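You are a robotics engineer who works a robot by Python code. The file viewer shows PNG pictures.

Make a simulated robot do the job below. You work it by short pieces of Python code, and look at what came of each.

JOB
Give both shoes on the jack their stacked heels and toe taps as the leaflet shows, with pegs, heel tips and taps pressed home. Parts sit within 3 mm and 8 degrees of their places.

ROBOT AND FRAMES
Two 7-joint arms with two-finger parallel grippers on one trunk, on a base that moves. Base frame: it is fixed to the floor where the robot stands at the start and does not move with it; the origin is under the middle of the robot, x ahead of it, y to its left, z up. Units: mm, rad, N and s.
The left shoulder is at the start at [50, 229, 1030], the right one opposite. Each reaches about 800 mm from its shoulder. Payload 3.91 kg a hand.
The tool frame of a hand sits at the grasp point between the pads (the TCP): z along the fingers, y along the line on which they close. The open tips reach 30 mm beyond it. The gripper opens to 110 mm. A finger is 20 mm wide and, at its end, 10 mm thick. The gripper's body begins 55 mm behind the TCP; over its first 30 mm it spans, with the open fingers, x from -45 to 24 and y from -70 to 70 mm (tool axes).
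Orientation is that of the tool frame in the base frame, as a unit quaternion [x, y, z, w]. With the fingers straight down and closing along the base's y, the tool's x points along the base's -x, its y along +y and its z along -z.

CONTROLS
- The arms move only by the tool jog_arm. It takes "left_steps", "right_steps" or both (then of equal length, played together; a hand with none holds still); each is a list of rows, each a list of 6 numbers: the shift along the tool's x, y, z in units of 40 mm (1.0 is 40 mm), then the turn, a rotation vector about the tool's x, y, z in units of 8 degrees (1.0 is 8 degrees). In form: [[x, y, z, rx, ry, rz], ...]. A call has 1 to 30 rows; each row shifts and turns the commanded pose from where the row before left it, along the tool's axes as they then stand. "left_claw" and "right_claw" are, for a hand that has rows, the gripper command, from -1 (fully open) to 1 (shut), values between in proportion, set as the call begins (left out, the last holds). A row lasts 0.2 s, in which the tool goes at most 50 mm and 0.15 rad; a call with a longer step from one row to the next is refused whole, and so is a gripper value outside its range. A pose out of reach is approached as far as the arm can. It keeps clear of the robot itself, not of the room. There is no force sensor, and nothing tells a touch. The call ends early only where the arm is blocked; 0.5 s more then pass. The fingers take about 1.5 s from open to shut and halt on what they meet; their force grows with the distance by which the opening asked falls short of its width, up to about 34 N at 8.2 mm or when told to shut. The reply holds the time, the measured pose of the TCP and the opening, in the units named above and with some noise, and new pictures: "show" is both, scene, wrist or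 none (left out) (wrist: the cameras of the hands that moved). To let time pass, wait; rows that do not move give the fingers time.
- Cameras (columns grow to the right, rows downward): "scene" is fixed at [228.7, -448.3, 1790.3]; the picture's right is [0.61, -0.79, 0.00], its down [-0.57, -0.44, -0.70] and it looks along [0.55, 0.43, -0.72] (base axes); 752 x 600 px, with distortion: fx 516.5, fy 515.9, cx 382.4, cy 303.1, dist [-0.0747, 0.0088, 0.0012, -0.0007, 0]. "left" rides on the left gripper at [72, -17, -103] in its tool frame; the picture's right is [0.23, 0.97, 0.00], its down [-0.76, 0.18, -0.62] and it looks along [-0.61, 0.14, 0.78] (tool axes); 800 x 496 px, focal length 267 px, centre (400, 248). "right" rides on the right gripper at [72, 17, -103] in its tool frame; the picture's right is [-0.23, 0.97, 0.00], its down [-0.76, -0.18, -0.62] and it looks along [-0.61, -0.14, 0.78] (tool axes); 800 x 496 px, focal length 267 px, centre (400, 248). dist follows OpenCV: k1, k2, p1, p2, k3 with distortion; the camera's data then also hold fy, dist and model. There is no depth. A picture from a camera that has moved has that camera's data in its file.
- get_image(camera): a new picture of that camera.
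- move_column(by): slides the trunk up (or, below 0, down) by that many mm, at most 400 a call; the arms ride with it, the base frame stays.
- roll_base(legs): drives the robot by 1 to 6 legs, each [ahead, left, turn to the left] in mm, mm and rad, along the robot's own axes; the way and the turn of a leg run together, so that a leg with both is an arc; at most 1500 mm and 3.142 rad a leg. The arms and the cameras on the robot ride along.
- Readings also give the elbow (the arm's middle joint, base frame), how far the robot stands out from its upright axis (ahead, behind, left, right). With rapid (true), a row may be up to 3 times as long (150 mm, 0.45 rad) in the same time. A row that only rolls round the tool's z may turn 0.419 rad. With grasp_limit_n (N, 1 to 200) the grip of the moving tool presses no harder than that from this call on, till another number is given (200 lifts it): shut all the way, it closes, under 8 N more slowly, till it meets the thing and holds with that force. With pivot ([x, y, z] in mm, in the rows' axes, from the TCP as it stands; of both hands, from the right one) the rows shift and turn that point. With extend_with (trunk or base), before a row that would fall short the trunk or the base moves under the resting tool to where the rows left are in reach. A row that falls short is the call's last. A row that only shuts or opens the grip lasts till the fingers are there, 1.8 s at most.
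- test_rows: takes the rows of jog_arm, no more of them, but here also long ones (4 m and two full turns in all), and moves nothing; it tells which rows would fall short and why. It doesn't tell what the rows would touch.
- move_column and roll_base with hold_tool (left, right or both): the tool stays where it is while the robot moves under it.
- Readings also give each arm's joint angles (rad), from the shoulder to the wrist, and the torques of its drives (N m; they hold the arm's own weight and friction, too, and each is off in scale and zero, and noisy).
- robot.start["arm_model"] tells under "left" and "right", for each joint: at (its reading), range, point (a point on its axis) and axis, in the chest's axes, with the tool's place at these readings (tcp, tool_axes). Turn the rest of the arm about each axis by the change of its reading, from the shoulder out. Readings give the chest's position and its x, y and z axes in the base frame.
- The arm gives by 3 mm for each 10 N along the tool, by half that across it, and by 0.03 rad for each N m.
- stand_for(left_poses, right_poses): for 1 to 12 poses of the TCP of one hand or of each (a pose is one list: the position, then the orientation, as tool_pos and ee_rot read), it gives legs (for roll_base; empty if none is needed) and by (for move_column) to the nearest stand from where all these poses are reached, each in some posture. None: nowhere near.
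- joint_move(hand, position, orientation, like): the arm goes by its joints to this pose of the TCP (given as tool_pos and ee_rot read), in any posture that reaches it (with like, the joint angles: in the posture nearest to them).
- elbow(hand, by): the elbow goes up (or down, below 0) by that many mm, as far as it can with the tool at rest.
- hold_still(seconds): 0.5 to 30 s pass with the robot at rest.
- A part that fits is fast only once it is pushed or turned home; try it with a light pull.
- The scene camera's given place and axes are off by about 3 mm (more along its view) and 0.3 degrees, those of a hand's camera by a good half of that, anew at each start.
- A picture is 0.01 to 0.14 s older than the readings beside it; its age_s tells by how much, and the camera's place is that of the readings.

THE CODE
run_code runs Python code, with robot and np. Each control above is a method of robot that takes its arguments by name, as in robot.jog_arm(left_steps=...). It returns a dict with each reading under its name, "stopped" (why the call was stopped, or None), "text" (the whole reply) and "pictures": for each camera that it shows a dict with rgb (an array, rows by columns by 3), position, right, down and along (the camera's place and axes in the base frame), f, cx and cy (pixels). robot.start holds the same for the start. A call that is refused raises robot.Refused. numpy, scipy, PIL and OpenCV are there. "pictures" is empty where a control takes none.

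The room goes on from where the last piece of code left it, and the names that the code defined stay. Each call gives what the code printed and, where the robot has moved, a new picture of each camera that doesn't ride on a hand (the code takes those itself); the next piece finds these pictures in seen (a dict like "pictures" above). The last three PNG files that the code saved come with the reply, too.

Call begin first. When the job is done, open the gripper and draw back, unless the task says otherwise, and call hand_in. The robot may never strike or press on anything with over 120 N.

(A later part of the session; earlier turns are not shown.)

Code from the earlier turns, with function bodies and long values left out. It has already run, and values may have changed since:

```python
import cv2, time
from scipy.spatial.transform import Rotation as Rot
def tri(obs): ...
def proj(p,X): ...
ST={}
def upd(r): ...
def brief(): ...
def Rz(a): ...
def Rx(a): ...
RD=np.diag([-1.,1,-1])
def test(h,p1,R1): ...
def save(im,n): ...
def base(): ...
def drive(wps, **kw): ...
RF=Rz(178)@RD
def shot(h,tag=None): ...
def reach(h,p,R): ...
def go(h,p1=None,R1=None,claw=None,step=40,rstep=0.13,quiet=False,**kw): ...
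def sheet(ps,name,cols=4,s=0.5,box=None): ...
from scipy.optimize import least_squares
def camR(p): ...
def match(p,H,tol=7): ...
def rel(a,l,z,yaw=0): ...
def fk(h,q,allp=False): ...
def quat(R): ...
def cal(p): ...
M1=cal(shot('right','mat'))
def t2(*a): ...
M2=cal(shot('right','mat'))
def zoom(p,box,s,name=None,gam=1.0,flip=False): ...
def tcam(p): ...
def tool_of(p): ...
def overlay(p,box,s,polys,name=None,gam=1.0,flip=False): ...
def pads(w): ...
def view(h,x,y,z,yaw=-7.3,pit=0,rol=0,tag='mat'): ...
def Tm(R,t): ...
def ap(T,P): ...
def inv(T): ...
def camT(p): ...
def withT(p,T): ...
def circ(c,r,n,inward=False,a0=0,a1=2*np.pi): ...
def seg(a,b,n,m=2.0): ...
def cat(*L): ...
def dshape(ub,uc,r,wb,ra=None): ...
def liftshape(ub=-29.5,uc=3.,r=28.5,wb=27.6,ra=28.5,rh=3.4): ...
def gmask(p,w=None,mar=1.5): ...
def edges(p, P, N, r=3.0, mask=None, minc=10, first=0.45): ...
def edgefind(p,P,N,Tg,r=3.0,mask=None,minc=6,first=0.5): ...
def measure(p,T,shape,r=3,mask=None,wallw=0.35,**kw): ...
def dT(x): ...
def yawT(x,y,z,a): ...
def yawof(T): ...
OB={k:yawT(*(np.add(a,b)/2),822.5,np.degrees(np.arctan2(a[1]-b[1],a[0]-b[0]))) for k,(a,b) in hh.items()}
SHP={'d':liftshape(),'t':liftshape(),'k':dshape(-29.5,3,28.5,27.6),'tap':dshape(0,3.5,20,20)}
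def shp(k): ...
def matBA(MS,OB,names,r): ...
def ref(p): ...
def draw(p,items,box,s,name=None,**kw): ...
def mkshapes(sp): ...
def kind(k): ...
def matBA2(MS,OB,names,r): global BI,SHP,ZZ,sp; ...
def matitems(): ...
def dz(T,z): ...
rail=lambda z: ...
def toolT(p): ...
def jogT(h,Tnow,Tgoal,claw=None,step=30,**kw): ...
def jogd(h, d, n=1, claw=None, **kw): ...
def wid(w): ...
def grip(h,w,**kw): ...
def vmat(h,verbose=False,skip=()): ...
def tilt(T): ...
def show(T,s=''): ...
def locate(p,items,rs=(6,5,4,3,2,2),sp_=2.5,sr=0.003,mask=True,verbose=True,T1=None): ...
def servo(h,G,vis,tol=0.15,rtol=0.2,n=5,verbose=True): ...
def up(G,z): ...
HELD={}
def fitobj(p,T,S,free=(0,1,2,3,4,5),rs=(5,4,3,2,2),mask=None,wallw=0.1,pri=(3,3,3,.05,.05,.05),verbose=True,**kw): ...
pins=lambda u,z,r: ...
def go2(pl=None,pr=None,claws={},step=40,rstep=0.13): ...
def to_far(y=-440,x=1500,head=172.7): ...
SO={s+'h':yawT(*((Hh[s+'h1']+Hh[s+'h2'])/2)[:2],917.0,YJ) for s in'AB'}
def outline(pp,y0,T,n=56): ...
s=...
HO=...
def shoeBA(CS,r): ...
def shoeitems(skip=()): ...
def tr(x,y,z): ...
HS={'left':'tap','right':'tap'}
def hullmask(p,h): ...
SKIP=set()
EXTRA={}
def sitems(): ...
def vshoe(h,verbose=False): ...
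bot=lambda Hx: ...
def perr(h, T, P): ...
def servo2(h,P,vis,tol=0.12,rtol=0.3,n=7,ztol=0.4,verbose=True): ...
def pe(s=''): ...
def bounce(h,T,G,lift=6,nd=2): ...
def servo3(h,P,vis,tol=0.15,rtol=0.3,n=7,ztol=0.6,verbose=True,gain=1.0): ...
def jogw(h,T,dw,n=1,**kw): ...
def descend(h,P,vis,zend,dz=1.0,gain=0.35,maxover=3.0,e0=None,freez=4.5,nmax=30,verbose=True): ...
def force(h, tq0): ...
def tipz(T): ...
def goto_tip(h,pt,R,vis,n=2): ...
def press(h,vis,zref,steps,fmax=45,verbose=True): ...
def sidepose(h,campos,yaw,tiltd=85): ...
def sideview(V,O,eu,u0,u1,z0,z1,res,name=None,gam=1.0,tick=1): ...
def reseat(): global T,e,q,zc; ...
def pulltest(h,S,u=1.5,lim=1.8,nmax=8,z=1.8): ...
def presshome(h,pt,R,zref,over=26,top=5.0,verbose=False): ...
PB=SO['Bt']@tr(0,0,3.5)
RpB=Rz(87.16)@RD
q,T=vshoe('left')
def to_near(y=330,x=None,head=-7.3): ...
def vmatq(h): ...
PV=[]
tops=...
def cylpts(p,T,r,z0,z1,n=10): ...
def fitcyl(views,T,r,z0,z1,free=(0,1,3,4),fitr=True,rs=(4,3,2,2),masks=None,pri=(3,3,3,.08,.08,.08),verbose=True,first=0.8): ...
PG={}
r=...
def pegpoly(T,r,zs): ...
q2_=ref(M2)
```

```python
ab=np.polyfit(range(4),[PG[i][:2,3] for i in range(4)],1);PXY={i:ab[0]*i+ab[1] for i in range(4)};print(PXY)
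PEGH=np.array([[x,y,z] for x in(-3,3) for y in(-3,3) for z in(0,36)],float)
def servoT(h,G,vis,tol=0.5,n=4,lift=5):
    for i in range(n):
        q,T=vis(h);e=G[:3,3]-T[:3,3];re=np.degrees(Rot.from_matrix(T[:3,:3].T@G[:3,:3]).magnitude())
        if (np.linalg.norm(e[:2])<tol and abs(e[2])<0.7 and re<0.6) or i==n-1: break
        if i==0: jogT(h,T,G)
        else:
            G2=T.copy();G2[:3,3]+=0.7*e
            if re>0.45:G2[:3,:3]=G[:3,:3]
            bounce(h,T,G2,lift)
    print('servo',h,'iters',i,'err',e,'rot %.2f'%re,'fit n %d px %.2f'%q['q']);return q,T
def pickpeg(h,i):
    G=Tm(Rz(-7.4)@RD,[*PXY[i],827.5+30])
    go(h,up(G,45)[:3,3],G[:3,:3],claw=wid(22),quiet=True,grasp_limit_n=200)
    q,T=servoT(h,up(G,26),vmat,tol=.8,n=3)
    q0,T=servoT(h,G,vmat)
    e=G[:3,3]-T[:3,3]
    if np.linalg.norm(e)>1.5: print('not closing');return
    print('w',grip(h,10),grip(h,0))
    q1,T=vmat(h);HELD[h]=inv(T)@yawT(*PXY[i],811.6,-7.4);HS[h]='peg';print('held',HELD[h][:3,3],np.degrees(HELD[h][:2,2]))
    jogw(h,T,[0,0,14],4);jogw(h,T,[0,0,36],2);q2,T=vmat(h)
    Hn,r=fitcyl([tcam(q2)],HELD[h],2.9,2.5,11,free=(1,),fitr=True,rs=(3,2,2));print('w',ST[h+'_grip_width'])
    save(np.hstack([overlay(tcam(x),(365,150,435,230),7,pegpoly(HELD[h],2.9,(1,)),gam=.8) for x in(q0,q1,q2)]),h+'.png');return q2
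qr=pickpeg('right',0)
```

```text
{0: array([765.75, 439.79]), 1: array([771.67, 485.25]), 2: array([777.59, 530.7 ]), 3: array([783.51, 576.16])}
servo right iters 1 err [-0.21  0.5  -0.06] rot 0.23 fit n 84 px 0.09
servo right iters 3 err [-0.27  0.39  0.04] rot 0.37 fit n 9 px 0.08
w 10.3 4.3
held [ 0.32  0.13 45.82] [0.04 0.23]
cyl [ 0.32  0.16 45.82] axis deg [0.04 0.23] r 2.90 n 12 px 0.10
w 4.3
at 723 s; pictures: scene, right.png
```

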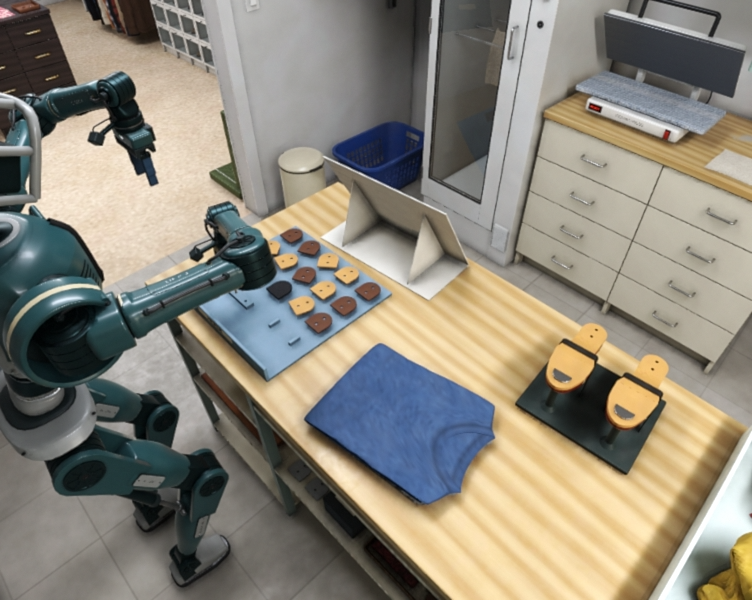

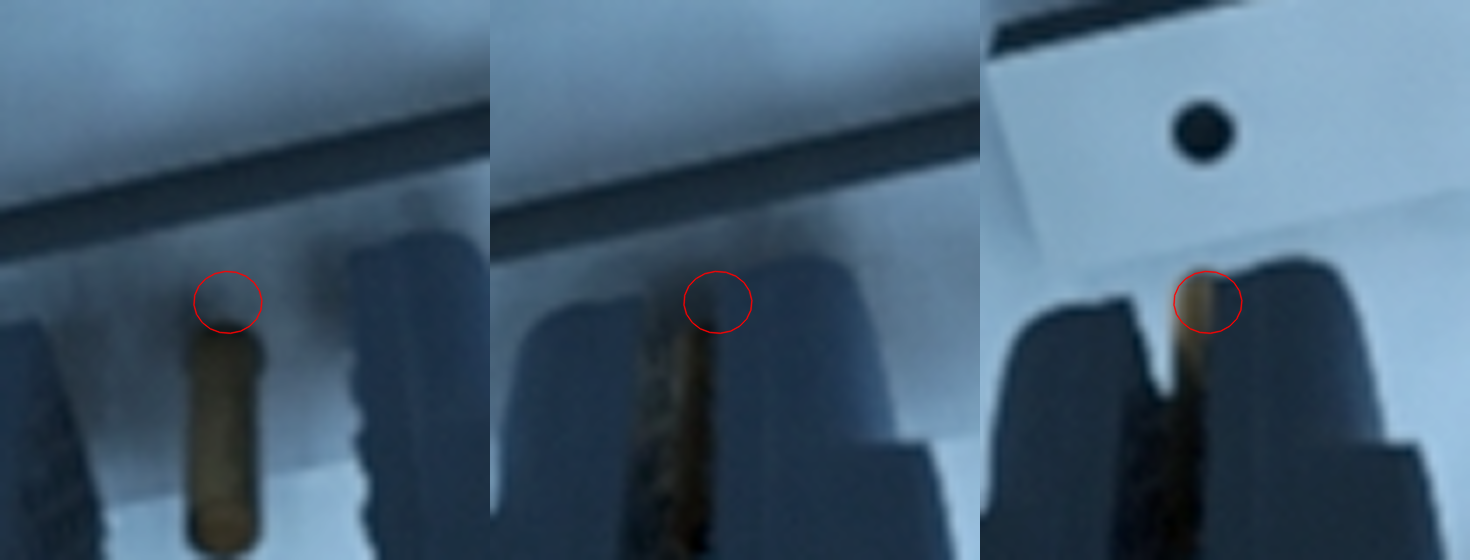

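```python
go('right',[740,330,1000],quiet=True);go('right',*rel(380,-260,1100))
TH=yawT(*np.mean([PXY[i] for i in range(4)],0),821.6,-7.42)
def holder(a,b): return cat(seg([-a,b,0],[-a,-b,0],40),seg([-a,-b,0],[a,-b,0],8),seg([a,-b,0],[a,b,0],40),seg([a,b,0],[-a,b,0],8))
views=PV+[qr,ref(M1)];ab_=np.array([11.,89.5,0,0,0])
for r in(5,3,2,2):
    Th=TH@tr(*ab_[2:]);M=[(p,)+measure(p,Th,holder(*ab_[:2]),r,hullmask(p,'right') if p is qr else gmask(p),wallw=1,minc=2.5) for p in views]
    f=lambda x:np.concatenate([((proj(p,ap(TH@tr(*x[2:]),holder(*x[:2])[0][i]))-Q)*n).sum(1)/.4 for p,i,Q,n,w in M])
    s=least_squares(f,ab_,loss='cauchy',f_scale=.7);ab_=s.x
print(ab_,len(s.fun),np.median(abs(s.fun))*.4)
TH=TH@tr(*ab_[2:]);HOLD=holder(*ab_[:2]);MX={'holder':(TH,HOLD)}
Hh0=fitobj(qr,tr(*PXY[0],TH[2,3]),circ([0,0,0],3.2,16,True),free=(0,1),wallw=1);MX['h0']=(Hh0,circ([0,0,0],3.2,16,True))
def matitems(skip=()): return [(OB[k],shp(k)) for k in OB if k not in skip]+list(MX.values())
def vmat(h,verbose=False,skip=()):
    upd(robot.hold_still(seconds=0.5));p=cal(shot(h,'mat'));q=locate(p,matitems(skip),mask=hullmask(p,h),verbose=verbose);return q,toolT(q)
ql=pickpeg('left',3)
draw(ql,matitems(),(0,0,800,300),1.8,'a.png');
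```

```text
right at [ 659.2  195.9 1099.5] err [-1.75  1.58 -0.5 ] rot err deg 0.44 w 4.3
Traceback (most recent call last):
  File "code80", line 7, in <module>
    Th=TH@tr(*ab_[2:]);M=[(p,)+measure(p,Th,holder(*ab_[:2]),r,hullmask(p,'right') if p is qr else gmask(p),wallw=1,minc=2.5) for p in views]
                                                               ~~~~~~~~^^^^^^^^^^^
  File "code53", line 7, in hullmask
    P=SHP[HS[h]][0];P=np.vstack([P+[0,0,z] for z in(0,-8 if HS[h] in('tap','k') else -4)]) if HS[h]!='peg' else PEGH
      ~~~^^^^^^^
KeyError: 'peg'
at 726 s; pictures: scene
```

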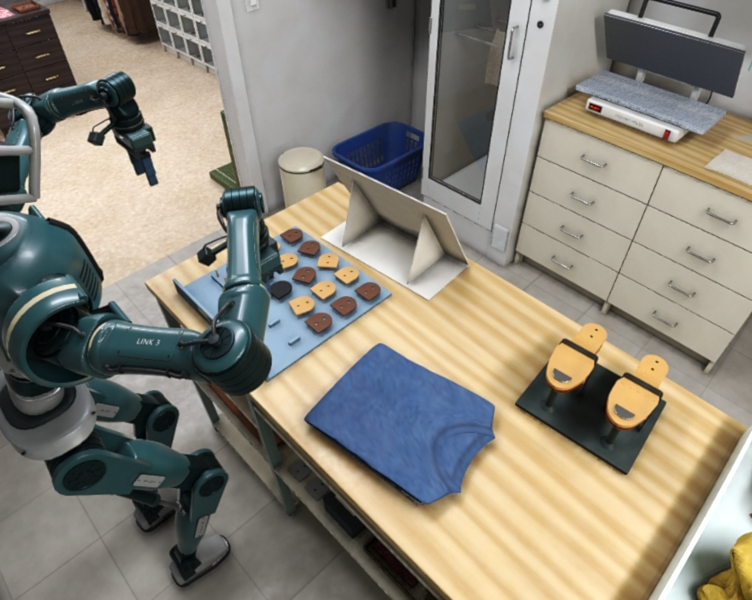

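```python
SHP['peg']=(PEGH,PEGH)
for r in(5,3,2,2):
    Th=TH@tr(*ab_[2:]);M=[(p,)+measure(p,Th,holder(*ab_[:2]),r,hullmask(p,'right') if p is qr else gmask(p),wallw=1,minc=2.5) for p in views]
    f=lambda x:np.concatenate([((proj(p,ap(TH@tr(*x[2:]),holder(*x[:2])[0][i]))-Q)*n).sum(1)/.4 for p,i,Q,n,w in M])
    s=least_squares(f,ab_,loss='cauchy',f_scale=.7);ab_=s.x
print(ab_,len(s.fun),np.median(abs(s.fun))*.4)
TH=TH@tr(*ab_[2:]);HOLD=holder(*ab_[:2]);MX={'holder':(TH,HOLD)}
Hh0=fitobj(qr,tr(*PXY[0],TH[2,3]),circ([0,0,0],3.2,16,True),free=(0,1),wallw=1);MX['h0']=(Hh0,circ([0,0,0],3.2,16,True))
def matitems(skip=()): return [(OB[k],shp(k)) for k in OB if k not in skip]+list(MX.values())
def vmat(h,verbose=False,skip=()):
    upd(robot.hold_still(seconds=0.5));p=cal(shot(h,'mat'));q=locate(p,matitems(skip),mask=hullmask(p,h),verbose=verbose);return q,toolT(q)
draw(PV[0],matitems(),(260,10,600,160),4,'a.png')
if np.median(abs(s.fun))*.4<0.3: ql=pickpeg('left',3)
```

```text
[12.11 89.1   0.54  0.33 -2.05] 525 0.26511382546940343
fitobj n 16 med px 0.04 d [0.53 0.1  0.  ] [0. 0. 0.]
servo left iters 2 err [-0.25  0.03  0.32] rot 0.40 fit n 312 px 0.16
servo left iters 1 err [-0.38 -0.32  0.56] rot 0.24 fit n 216 px 0.20
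w 10.1 4.8
held [ 0.3  -0.08 45.44] [-0.04 -0.14]
cyl [ 0.3   1.16 45.44] axis deg [-0.04 -0.14] r 1.70 n 22 px 0.11
w 4.8
at 738 s; pictures: scene, a.png, left.png
```

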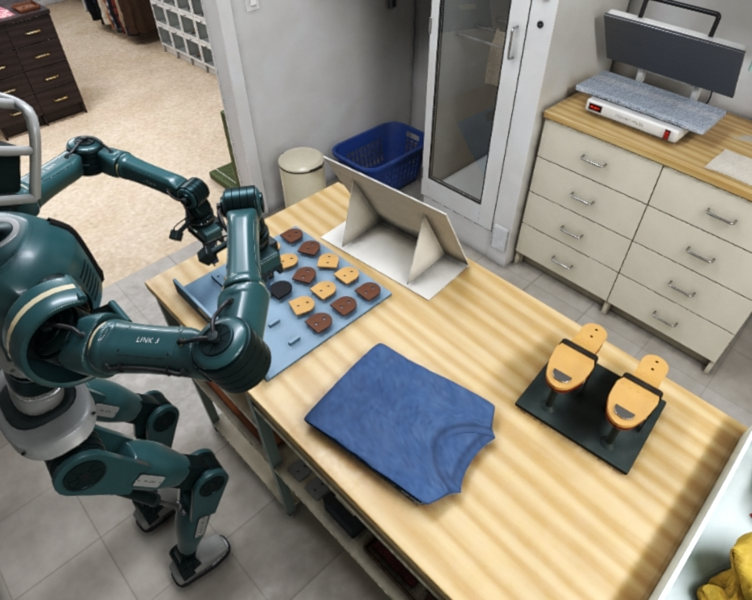

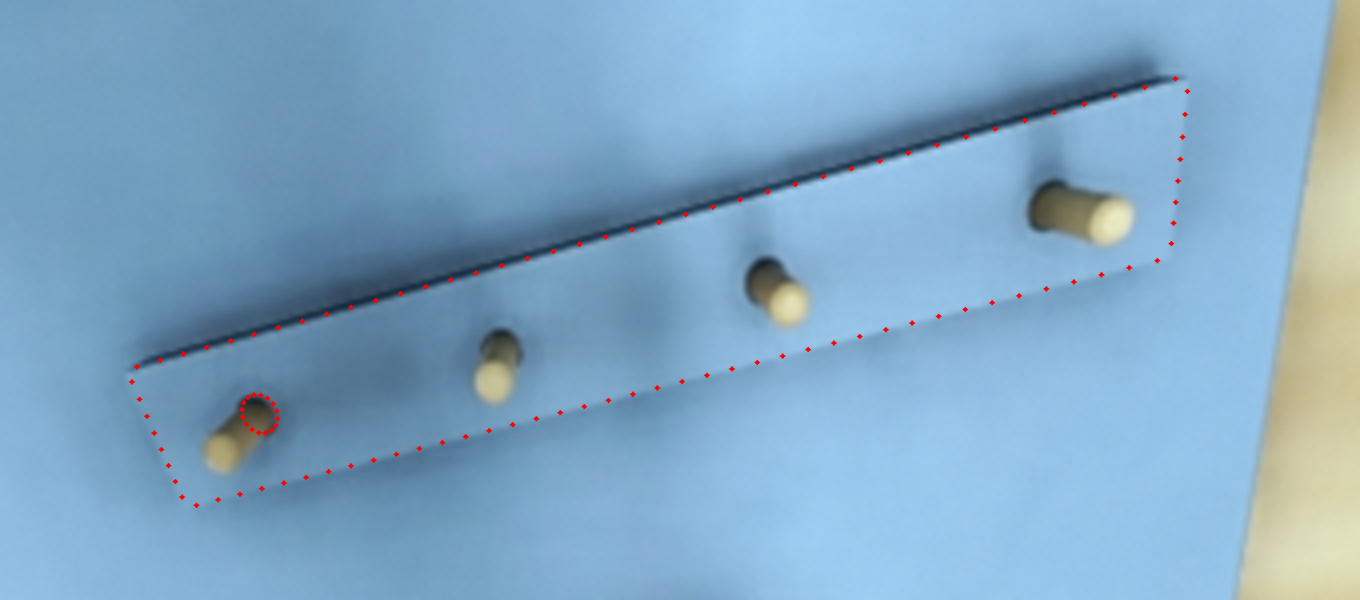

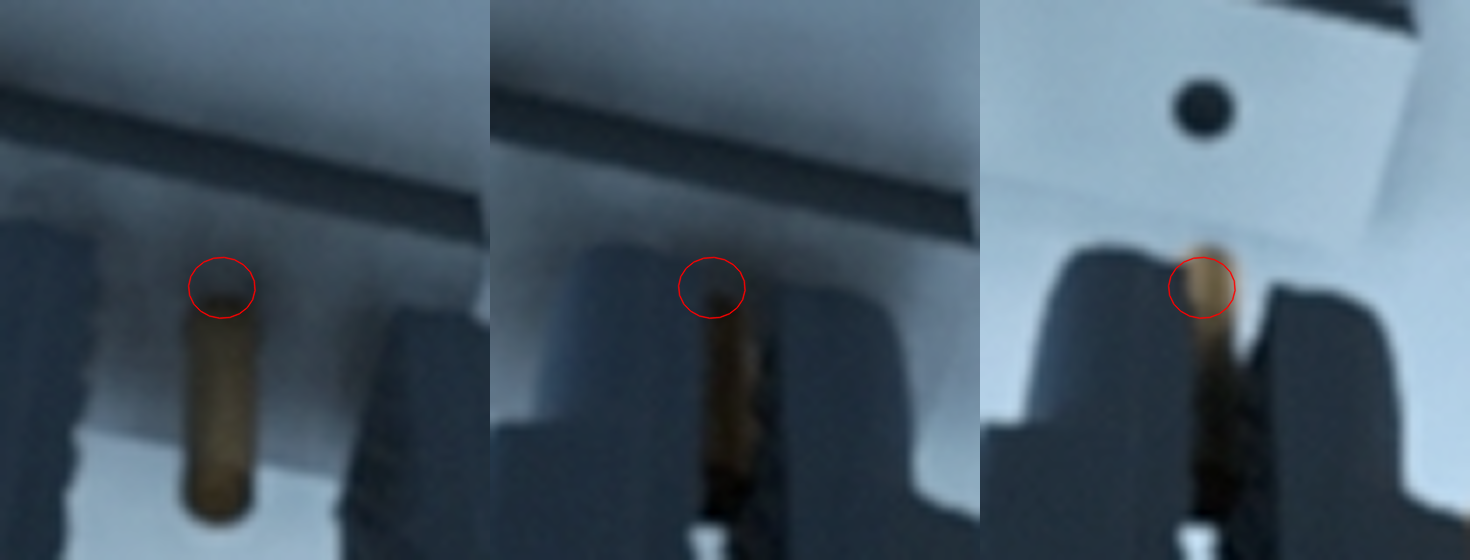

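```python
Hh3=fitobj(ql,tr(*PXY[3],TH[2,3]),circ([0,0,0],3.2,16,True),free=(0,1),wallw=1);MX['h3']=(Hh3,circ([0,0,0],3.2,16,True))
go('left',[760,600,1000],quiet=True)
go2(rel(380,200,1170),rel(380,-200,1170))
r=to_far()
def pegP(s,i,z=0): return SO[s+'h']@tr(13 if i==1 else -13,0,z)@Tm(Rz(180),[0,0,0])
if not r['stopped']:
    G=pegP('A',2,12)@inv(HELD['right']);show(G)
    go('right',up(G,40)[:3,3],G[:3,:3],quiet=True)
    q,T=servo3('right',pegP('A',2,12),vshoe,verbose=2,tol=0.5,n=3,gain=.5)
    draw(q,sitems(),(150,0,750,330),2.2,'a.png')
    c=ap(SO['Ah'],[-13,-205,65]);pl,Rl_=sidepose('left',c,87.2,50);print(pl,test('left',pl+[0,-20,60],Rl_)['text']);brief()
```

```text
fitobj n 16 med px 0.05 d [0.73 0.4  0.  ] [0. 0. 0.]
base [ 269.3 1077.8] head 173.1 stop None
base [1771.5  884.8] head 173.3 stop None
base [1689.1 -389.3] head 171.8 stop None
base [1500.4 -438.9] head 172.7 stop None
 pos [1115.06 -350.29  975.07] yaw 177.44 tilt [ 0.03 -0.23]
   0 [-0.13  0.85 37.59] [ 0.26  0.03 -0.04] fit 144 0.09
   1 [ 0.17 -0.51  0.98] [ 0.1  -0.   -0.04] fit 133 0.08
   2 [0.24 1.03 0.83] [0.14 0.02 0.  ] fit 134 0.11
servo right iters 2 err [0.24 1.03 0.83] rot [0.14 0.02 0.  ] fit n 134 px 0.11
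[1095.84 -427.84  971.32] left hand would fall short: row 10, 11, 12, 13 (row 10: joint 7 at its end (1 is at the shoulder); short by 6.0 mm and 0.052 rad; another posture of the arm reaches the last pose; with extend_with the robot looks for a place from which the rows are in reach)
t 782.4 base [1500.8, -441.6, 3.013] chest [1499.8, -438.9, 1181.0] out [439.0, 295.0, 517.0, 388.0] stop None
  left [1100.4, -589.4, 1170.0] [0.998, -0.066, -0.003, 0.0] w 4.8 q [1.958, 0.873, -1.433, 1.958, -1.166, 1.866, -1.981] el [1195.3, -856.0, 1267.3]
  right [1115.8, -350.9, 975.4] [1.0, -0.023, 0.0, 0.002] w 4.3 q [1.77, 0.384, -1.84, 1.881, -1.447, 1.33, -1.768] el [1205.9, -70.7, 1236.9]
at 782 s; pictures: scene, a.png
```

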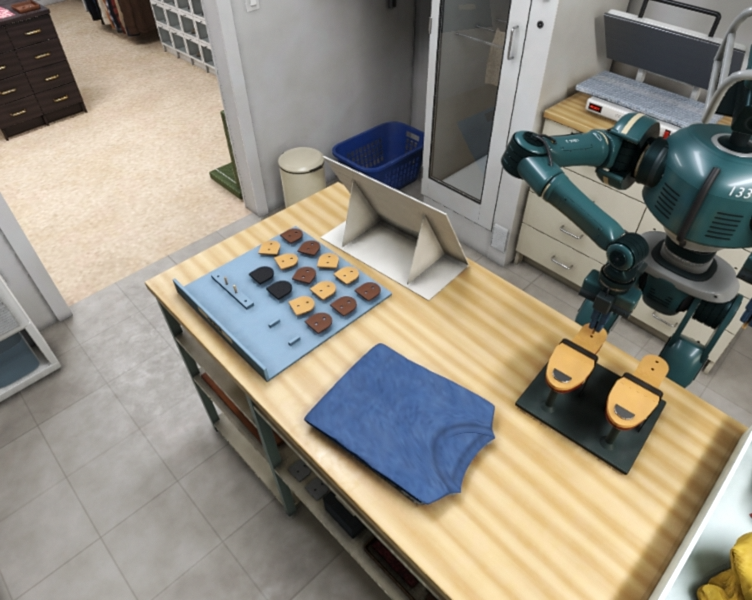

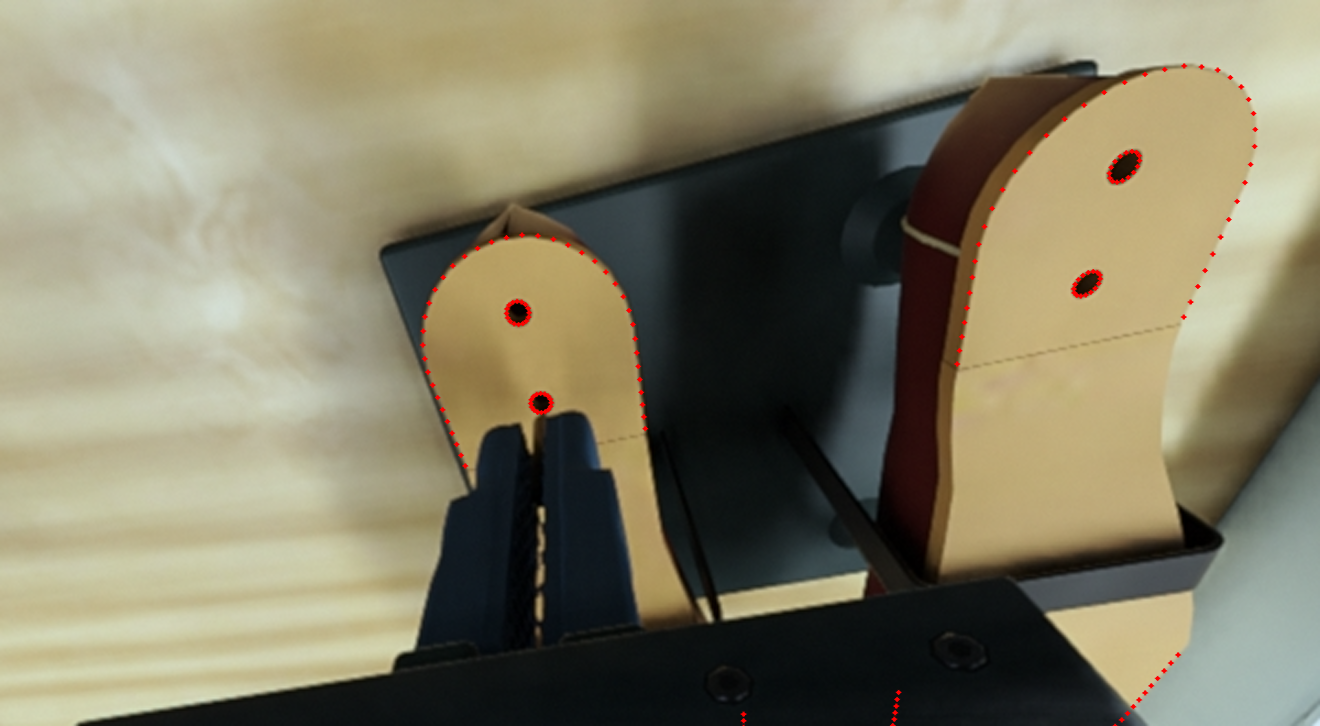

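```python
def obspose(h,campos,roll):
    R=Rx(roll)@Rz(177.2)@RD;return np.asarray(campos,float)-R@tcam({'h':h,'rgb':None})['position'],R
jogw('right',T,[0,0,35],2)
pl,Rl_=obspose('left',[1125,-570,1045],78);print(pl,Rl_[:,2],test('left',pl+[0,-40,60],Rl_)['text'])
def endview(O,Tp,name=None):
    # the peg's plane as seen by the observer
    eu=Tp[:3,0]*np.sign(Tp[0,0]);return sideview(O,Tp[:3,3],eu,-16,16,-6,30,0.06,name,gam=.7)
if reach('left',pl+[0,-40,60],Rl_):
    go('left',pl+[0,-40,60],Rl_,quiet=True);go('left',pl,Rl_)
    q,T=vshoe('right',True);O,_=vshoe('left',True)
    Tp=T@HELD['right'];draw(O,sitems(),(100,0,700,300),2,'a.png')
    a=endview(O,Tp);cv2.line(a,(267,0),(267,599),(255,0,0),1);save(a,'b.png')
```

```text
[1051.11 -470.52 1011.57] [ 0.    0.98 -0.21] every row is in reach
left at [1051.6 -469.4 1010.7] err [ 0.49  1.12 -0.87] rot err deg 0.19 w 4.8
locate: n 144 med px 0.08 shift [ 0.54  1.86 -0.7 ] rot [0.02 0.28 0.17]
locate: n 119 med px 0.11 shift [-0.46 -0.45 -2.29] rot [ 0.09  0.08 -0.03]
at 788 s; pictures: scene, a.png, b.png
```

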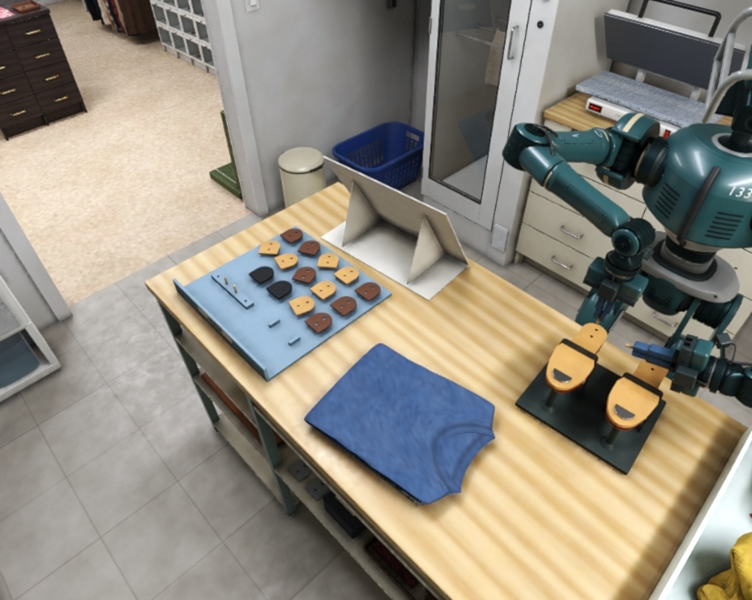

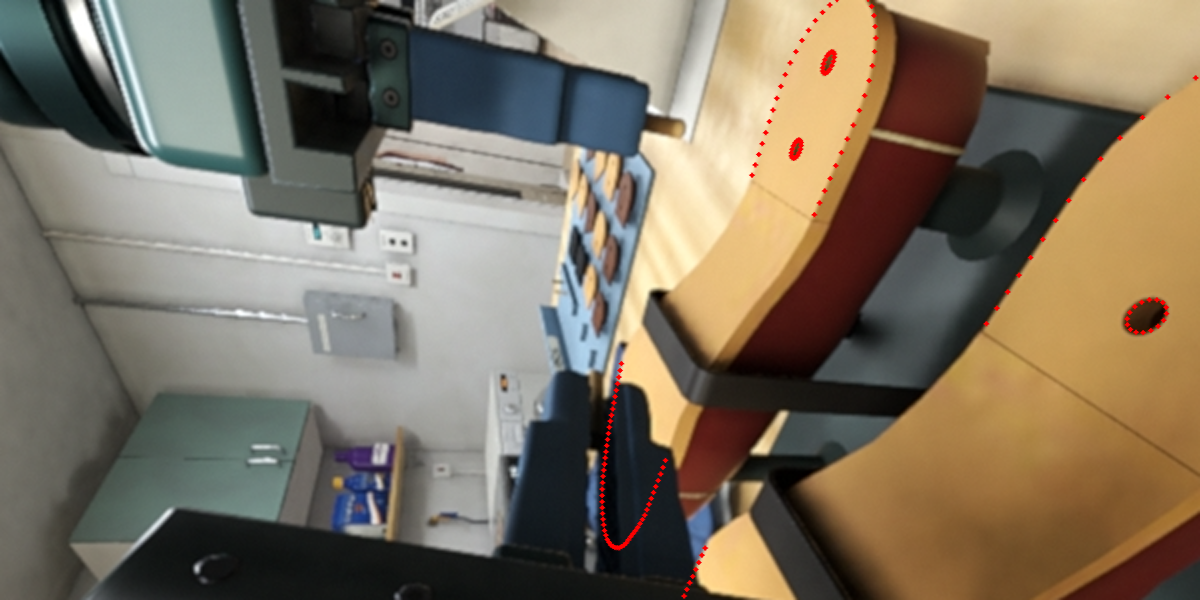

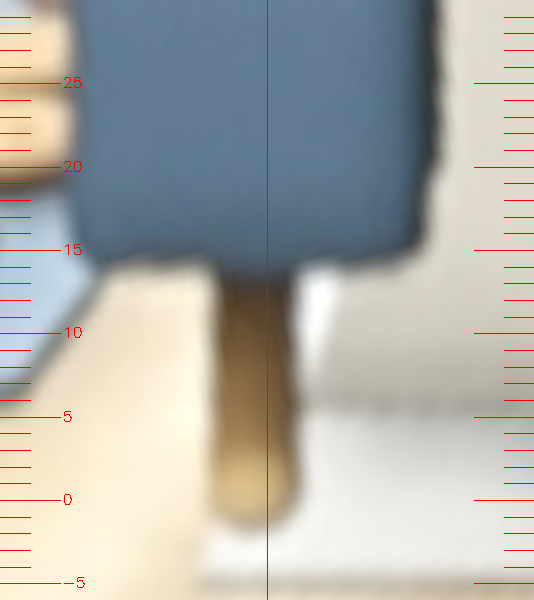

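```python
HELD['right']=tr(-0.7,0,0.8)@HELD['right']
P=pegP('A',2)
q,T=servo3('right',P@tr(0,0,6),vshoe,verbose=2,tol=0.35,n=4,gain=.5)
SKIP.add('AhH');EXTRA['Ah1']=(SO['Ah'],(HO['h'][0][:16],HO['h'][1][:16]))
q,T,e,zc=descend('right',P,vshoe,-13,dz=1.2,maxover=3,freez=0.3,gain=0.35)
O,_=vshoe('left');a=sideview(O,P[:3,3],SO['Ah'][:3,0],-20,40,-12,30,0.08,'b.png',gam=.8)
```

```text
0 [ 1.37  0.54 40.71] [ 0.3  -0.04 -0.01] fit 144 0.10
   1 [-0.1   0.79 -0.04] [ 0.08 -0.   -0.02] fit 126 0.07
   2 [-0.09 -0.19 -0.35] [ 0.1   0.03 -0.03] fit 125 0.10
servo right iters 2 err [-0.09 -0.19 -0.35] rot [ 0.1   0.03 -0.03] fit n 125 px 0.10
cmd z 4.5 [-0.12 -0.19  4.68] [ 0.1   0.   -0.03] [8.95, 0.33, 6.35, -0.16] 4.3
cmd z 3.3 [-0.12 -0.14  3.78] [ 0.06 -0.04 -0.01] [9.13, 0.63, 6.55, -0.21] 4.3
cmd z 2.1 [-0.16 -0.14  2.8 ] [ 0.04 -0.03 -0.02] [9.02, 0.47, 6.59, 0.03] 4.3
cmd z 0.9 [-0.05  0.29  1.6 ] [-0.22 -0.34 -0.05] [8.58, 1.11, 5.62, 0.37] 4.3
cmd z -0.3 [-0.06  0.29  1.59] [-0.22 -0.32 -0.06] [8.5, 0.76, 5.28, -0.06] 4.3
cmd z -1.5 [-0.01  0.17  0.96] [ 0.01 -0.36  0.  ] [8.1, 1.51, 4.54, 0.09] 4.3
cmd z -2.7 [ 0.05  0.32 -0.35] [-0.03 -0.24  0.01] [7.95, 0.94, 3.75, 0.1] 4.3
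cmd z -3.9 [ 0.04  0.3  -0.58] [-0.01 -0.39 -0.  ] [7.34, 1.35, 3.33, 0.33] 4.3
at 801 s; pictures: scene, b.png
```

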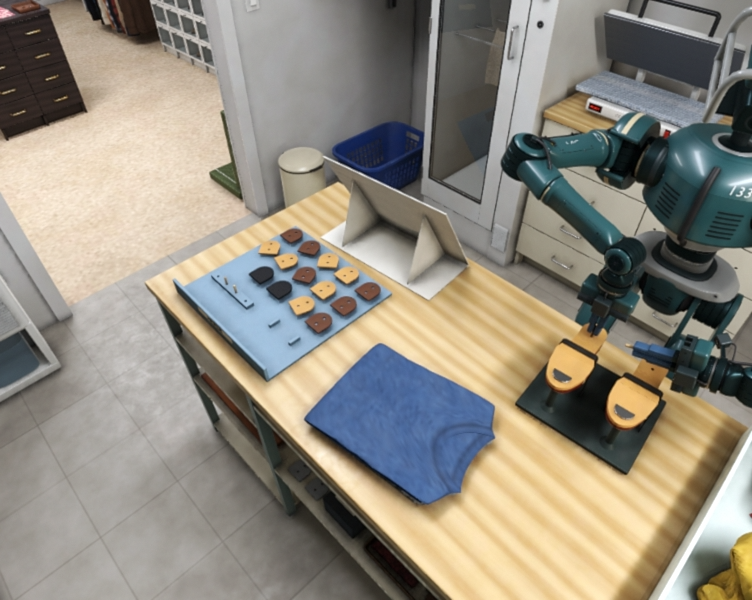

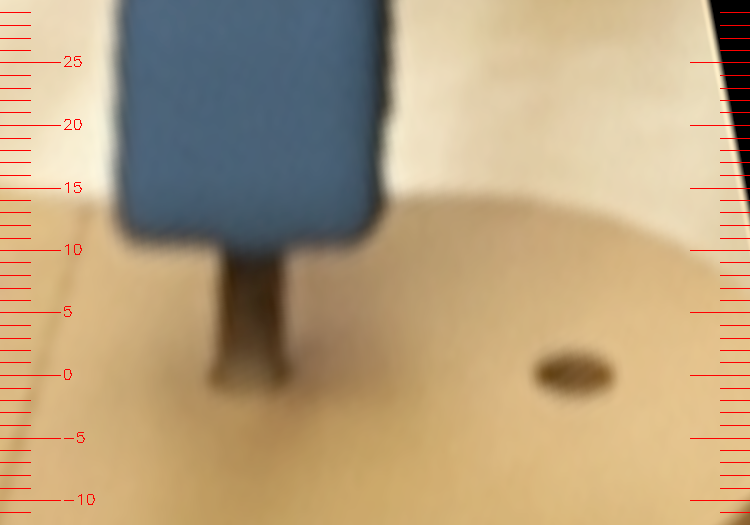

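```python
tq0=np.array([9.05,0.5,6.5,-0.1,0,0,0])
for i in range(9):
    jogw('right',T,[0,0,-1.5]);zc-=1.5;q,T=vshoe('right');e,re=perr('right',T,P);F=force('right',tq0)
    print('cmd z %.1f'%zc,e,re,'F',F,ST['right_grip_width'])
    if F[2]>22 or e[2]<-13: break
O,_=vshoe('left');a=sideview(O,P[:3,3],SO['Ah'][:3,0],-20,40,-12,30,0.08,'b.png',gam=.8)
```

```text
cmd z -5.4 [ 0.06  0.35 -1.67] [-0.07 -0.25 -0.01] F [0.45 4.31 5.61] 4.3
cmd z -6.9 [ 0.04  0.34 -2.43] [ 0.02 -0.34 -0.02] F [1.25 4.78 7.72] 4.3
cmd z -8.4 [ 0.1   0.36 -3.01] [ 0.08 -0.36 -0.02] F [0.95 5.44 8.48] 4.3
cmd z -9.9 [ 0.1   0.4  -6.22] [-0.02 -0.22 -0.01] F [1.59 4.94 5.09] 4.3
cmd z -11.4 [ 0.07  0.4  -6.55] [ 0.01 -0.41 -0.02] F [1.69 5.84 6.78] 4.3
cmd z -12.9 [ 0.07  0.38 -6.72] [-0.01 -0.46 -0.03] F [0.99 5.57 9.3 ] 4.3
cmd z -14.4 [ 0.06  0.41 -6.93] [ 0.02 -0.49 -0.04] F [ 0.66  5.22 11.9 ] 4.3
cmd z -15.9 [-0.01  0.43 -7.86] [ 0.01 -0.48 -0.03] F [ 0.33  4.36 14.57] 4.3
cmd z -17.4 [ 0.07  0.47 -9.28] [ 0.08 -0.42 -0.  ] F [ 0.71  4.69 14.56] 4.3
at 809 s; pictures: scene, b.png
```

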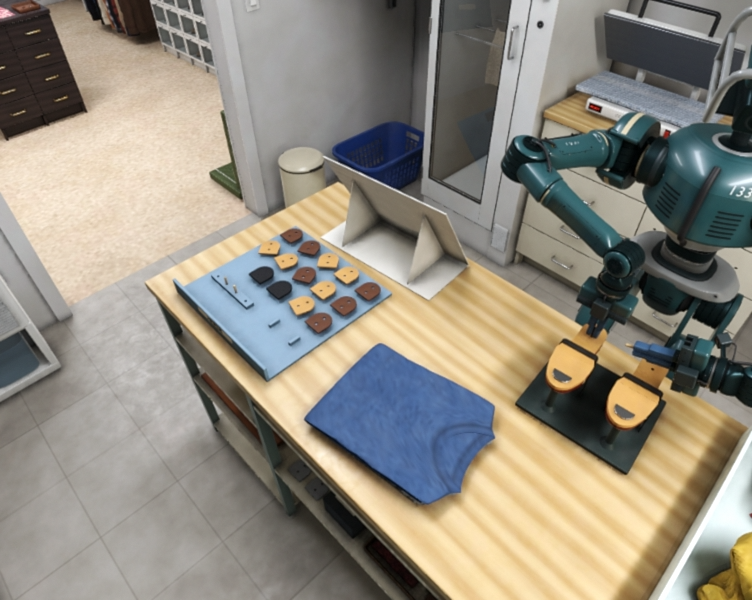

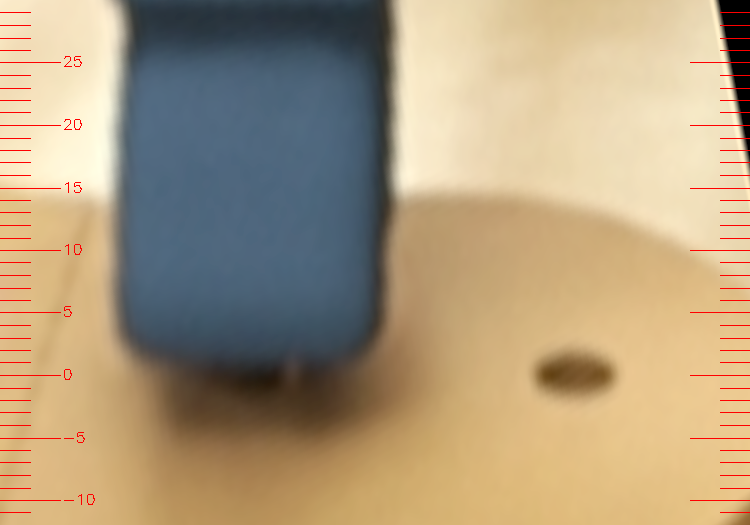

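```python
jogw('right',T,[0,0,6],2);grip('right',20);HS['right']=None;q,T=vshoe('right');jogw('right',T,[0,0,34],3)
q,T=vshoe('right');O,_=vshoe('left');a=sideview(O,P[:3,3],SO['Ah'][:3,0],-20,40,-12,36,0.08,'a.png',gam=.8)
fitcyl([q,O],P,2.9,4,22,masks=[gmask(q),gmask(O)]);print(P[:3,3],'tip',tipz(T)-917.25)
```

```text
cyl [1115.29 -350.37  917.25] axis deg [ 0.34 -0.35] r 2.75 n 45 px 0.19
[1115.39 -350.63  917.25] tip 38.542258101190896
at 814 s; pictures: scene, a.png
```

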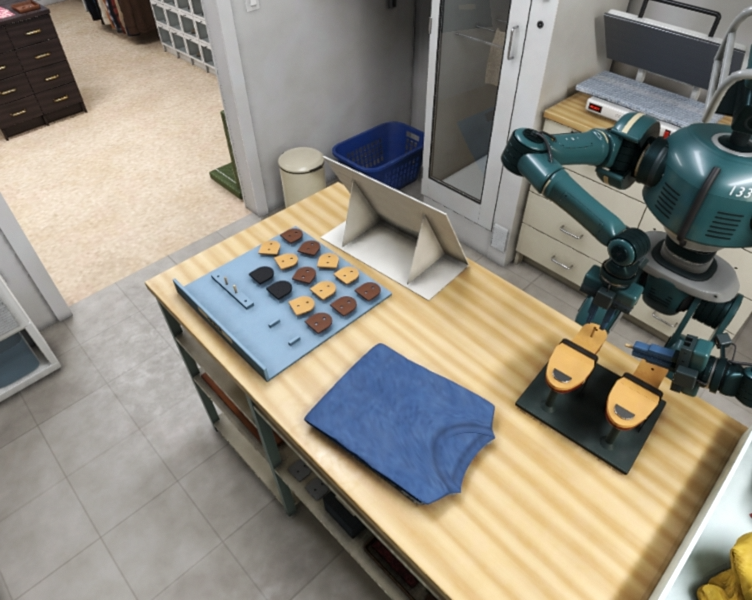

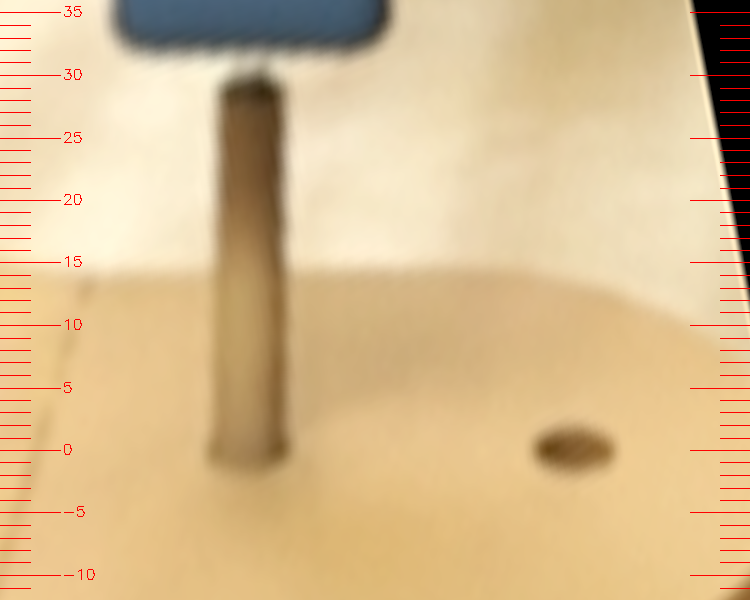

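```python
def presspeg(h,P,steps=(3,2,2,3,3,3,3,3,3),fmax=38):
    grip(h,0,grasp_limit_n=200)
    q,T=goto_tip(h,P[:3,3]+[0,0,36],Rz(177.16)@RD,vshoe,2)
    q,T,zc=press(h,vshoe,917.25,steps,fmax=fmax)
    if ST['stopped']: zc=29
    jogw(h,T,[0,0,45-zc],8);return q,T
q,T=presspeg('right',P)
q,T=vshoe('right');O,_=vshoe('left');a=sideview(O,P[:3,3],SO['Ah'][:3,0],-20,40,-12,36,0.08,'a.png',gam=.8)
fitcyl([q,O],P,2.9,4,22,masks=[gmask(q),gmask(O)]);
```

```text
cmd 32.9 tip 32.89 F 1 xy [ 0.61 -0.84] chest 1182.8
  cmd 30.9 tip 30.79 F 1 xy [-0.03 -0.04] chest 1182.8
  cmd 28.9 tip 29.77 F 3 xy [-0.1  -0.04] chest 1182.8
  cmd 25.9 tip 29.68 F 9 xy [-0.28 -0.44] chest 1181.3
  cmd 22.9 tip 29.55 F 13 xy [ 0.01 -0.95] chest 1181.4
  cmd 19.9 tip 29.51 F 17 xy [-0.45 -1.64] chest 1181.3
  cmd 16.9 tip 29.24 F 21 xy [-0.7  -1.85] chest 1182.6
  cmd 13.9 tip 29.04 F 26 xy [-1.29 -2.37] chest 1182.6
  cmd 10.9 tip 28.10 F 29 xy [-1.77 -2.63] chest 1185.7
cyl [1115.3  -350.7   917.25] axis deg [ 0.64 -0.44] r 2.79 n 43 px 0.25
at 830 s; pictures: scene, a.png
```

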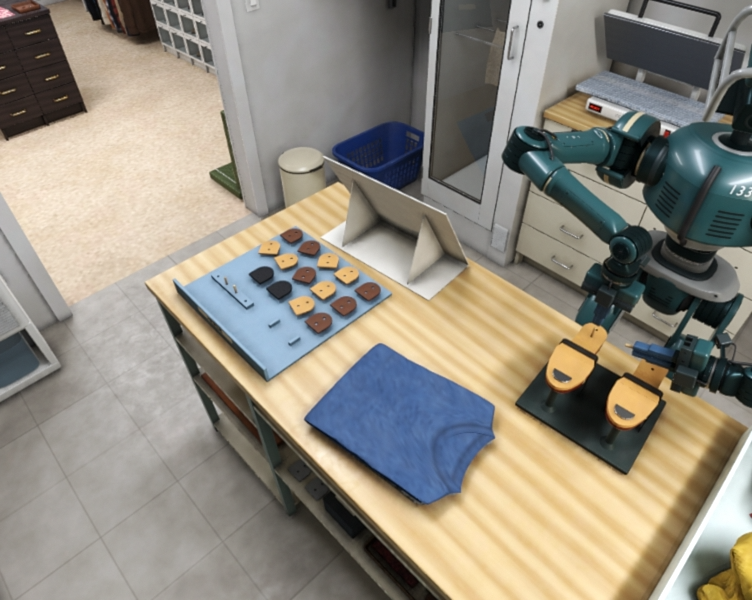

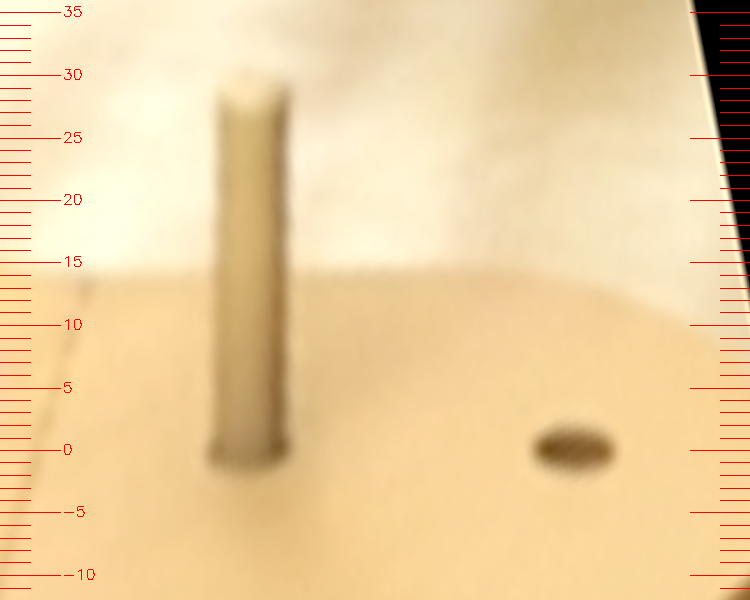

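```python
def pullpeg(h,P,n=2,z=14):
    grip(h,18);G=Tm(Rz(177.16)@RD,P[:3,3]+[0,0,z+30])@tr(0.4,-HELD[h][1,3],0)
    q,T=vshoe(h);jogT(h,T,up(G,22));q,T=servoT(h,G,vshoe,tol=0.3,n=5)
    l0=ap(inv(P),ap(T,[0,0,30]));print('w',grip(h,10),grip(h,0,grasp_limit_n=15));q1,T=vshoe(h);tq0=np.array(ST[h+'_joint torques']);z0=tipz(T);zc=0
    print('shift on gripping',ap(inv(P),ap(T,[0,0,30]))-l0)
    for i in range(n):
        jogw(h,T,[0,0,1.1]);zc+=1.1;q2,T=vshoe(h);print('  cmd %.1f rise %.2f'%(zc,tipz(T)-z0),force(h,tq0),ST[h+'_grip_width'])
        if tipz(T)-z0>0.8: break
    rise=tipz(T)-z0
    jogw(h,T,[0,0,-zc-(1.5 if rise>0.5 else 0)]);grip(h,20,grasp_limit_n=200);jogw(h,T,[0,0,45-z],3);return rise
pullpeg('right',P)
```

```text
servo right iters 4 err [ 0.34 -0.6  -0.58] rot 0.34 fit n 121 px 0.11
w 10.2 4.7
shift on gripping [-0.02  0.94  0.25]
  cmd 1.1 rise -0.02 [-0.62 -1.23 -0.22] 4.7
  cmd 2.2 rise 0.02 [-0.99 -2.44 -4.29] 4.6
at 846 s; pictures: scene
```

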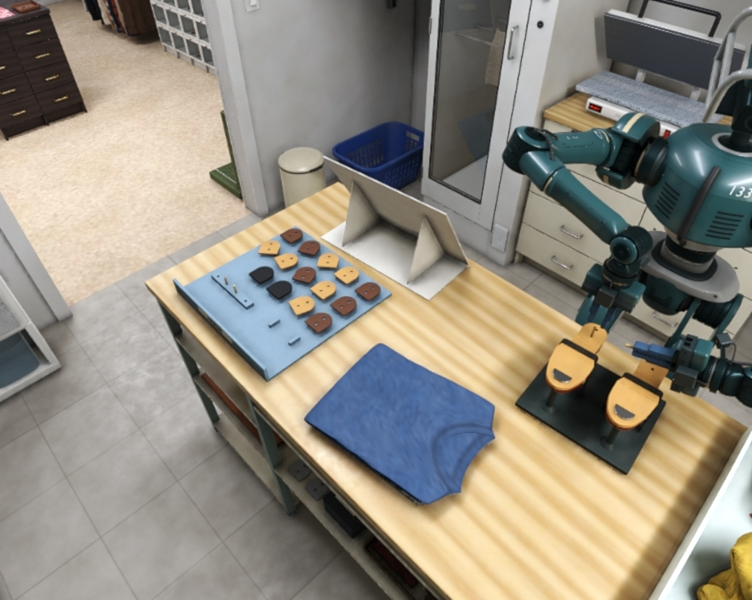

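```python
def press2(h,zref,xy,steps,fmax=36,vis=None,gain=1.0):
    vis=vis or vshoe
    q,T=vis(h);tq0=np.array(ST[h+'_joint torques']);zc=tipz(T)-zref;cx=np.zeros(2);o=[];xy0=None
    for d in steps:
        cur=ap(T,[0,0,30])[:2]
        if xy0 is None and tipz(T)-zref-zc>0.8: xy0=cur
        c=np.zeros(2) if xy0 is None else np.clip(-gain*(cur-xy0),-1.2,1.2);cx+=c
        jogw(h,T,[c[0],c[1],-d],max(1,int(d/3)));stop=ST['stopped'];zc-=d;q,T=vis(h);F=force(h,tq0)
        dd=ap(T,[0,0,30])[:2]-xy;o.append('%.2f@%.0fN(%.1f,%.1f)'%(tipz(T)-zref,F[2],*dd))
        if stop: zc=tipz(T)-zref;cx*=0
        if F[2]>fmax or stop: break
    print(' press',' '.join(o),'side cmd',cx);top=tipz(T)-zref
    jogw(h,T,[-cx[0],-cx[1],top+2-zc],8);jogw(h,T,[0,0,14],2);return q,T
def presspeg(h,P,fmax=None,steps=(4,3,2,3,3,3,3,3,3,3)):
    grip(h,0,grasp_limit_n=200)
    q,T=goto_tip(h,P[:3,3]+[0,0,35.5],Rz(177.16)@RD,vshoe,2)
    return press2(h,917.25,P[:2,3],steps,fmax or (32 if h=='right' else 38))
q,T=presspeg('right',P)
q,T=vshoe('right');O,_=vshoe('left');fitcyl([q,O],P,2.9,4,22,masks=[gmask(q),gmask(O)])
go('left',pl+[0,-60,90],Rl_,quiet=True);go('left',[1110,-560,1100],RF,quiet=True)
go('right',[1115,-300,1080],quiet=True)
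pr,Rr_=obspose('right',[1128,-275,1050],-78);print(pr,test('right',pr+[0,40,50],Rr_)['text'])
```

```text
press 31.55@-1N(-0.1,0.3) 30.01@3N(-0.2,0.2) 29.92@5N(-0.4,-0.1) 29.80@9N(0.1,-0.9) 29.52@16N(-0.6,-0.7) 29.24@19N(-0.9,-0.3) 28.76@23N(-0.5,0.6) 28.42@28N(0.2,-0.1) 28.18@33N(-1.0,-1.9) side cmd [0.89 2.58]
cyl [1115.29 -350.75  917.25] axis deg [ 0.49 -1.23] r 2.77 n 42 px 0.29
[1057.12 -368.32 1007.65] every row is in reach
at 867 s; pictures: scene
```

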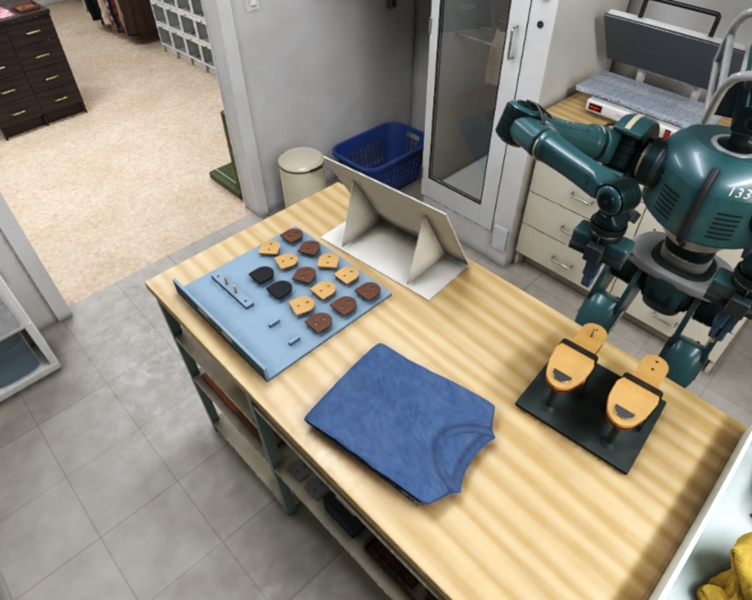

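```python
pr,Rr_=obspose('right',[1128,-275,1070],-78)
go('right',pr+[0,40,40],Rr_,quiet=True)
PB2=pegP('B',2);G=PB2@tr(0,0,48)@inv(HELD['left']);go('left',G[:3,3],G[:3,:3],quiet=True)
go('right',pr,Rr_)
def measpeg(h,o):
    q,T=vshoe(h);O,_=vshoe(o);Tp=T@HELD[h]
    Tn,r=fitcyl([O],Tp,2.8,2,11,free=(0,),rs=(3,2,2));dx=(inv(Tp)@Tn)[:3,3];print('shift',dx)
    Tt,r=fitcyl([O],Tn@tr(0,0,6),2.8,-4,5,free=(0,4),rs=(2,2))
    a=endview(O,Tn);cv2.line(a,(267,0),(267,599),(255,0,0),1)
    b=overlay(tcam(q),(365,150,435,225),8,pegpoly(HELD[h]@tr(*dx),2.8,(1,)),gam=.8)
    save(np.hstack([a,b]),'b.png');return dx
dx=measpeg('left','right')
```

```text
right at [1057.1 -370.7 1025.6] err [-0.02 -2.38 -2.05] rot err deg 0.20 w 0.0
cyl [1109.36 -495.35  964.1 ] axis deg [-0.43 -0.28] r 2.81 n 22 px 0.15
shift [-1.1  0.  -0. ]
cyl [1109.32 -495.38  970.1 ] axis deg [-0.7  -0.26] r 2.81 n 23 px 0.16
at 873 s; pictures: scene, b.png
```

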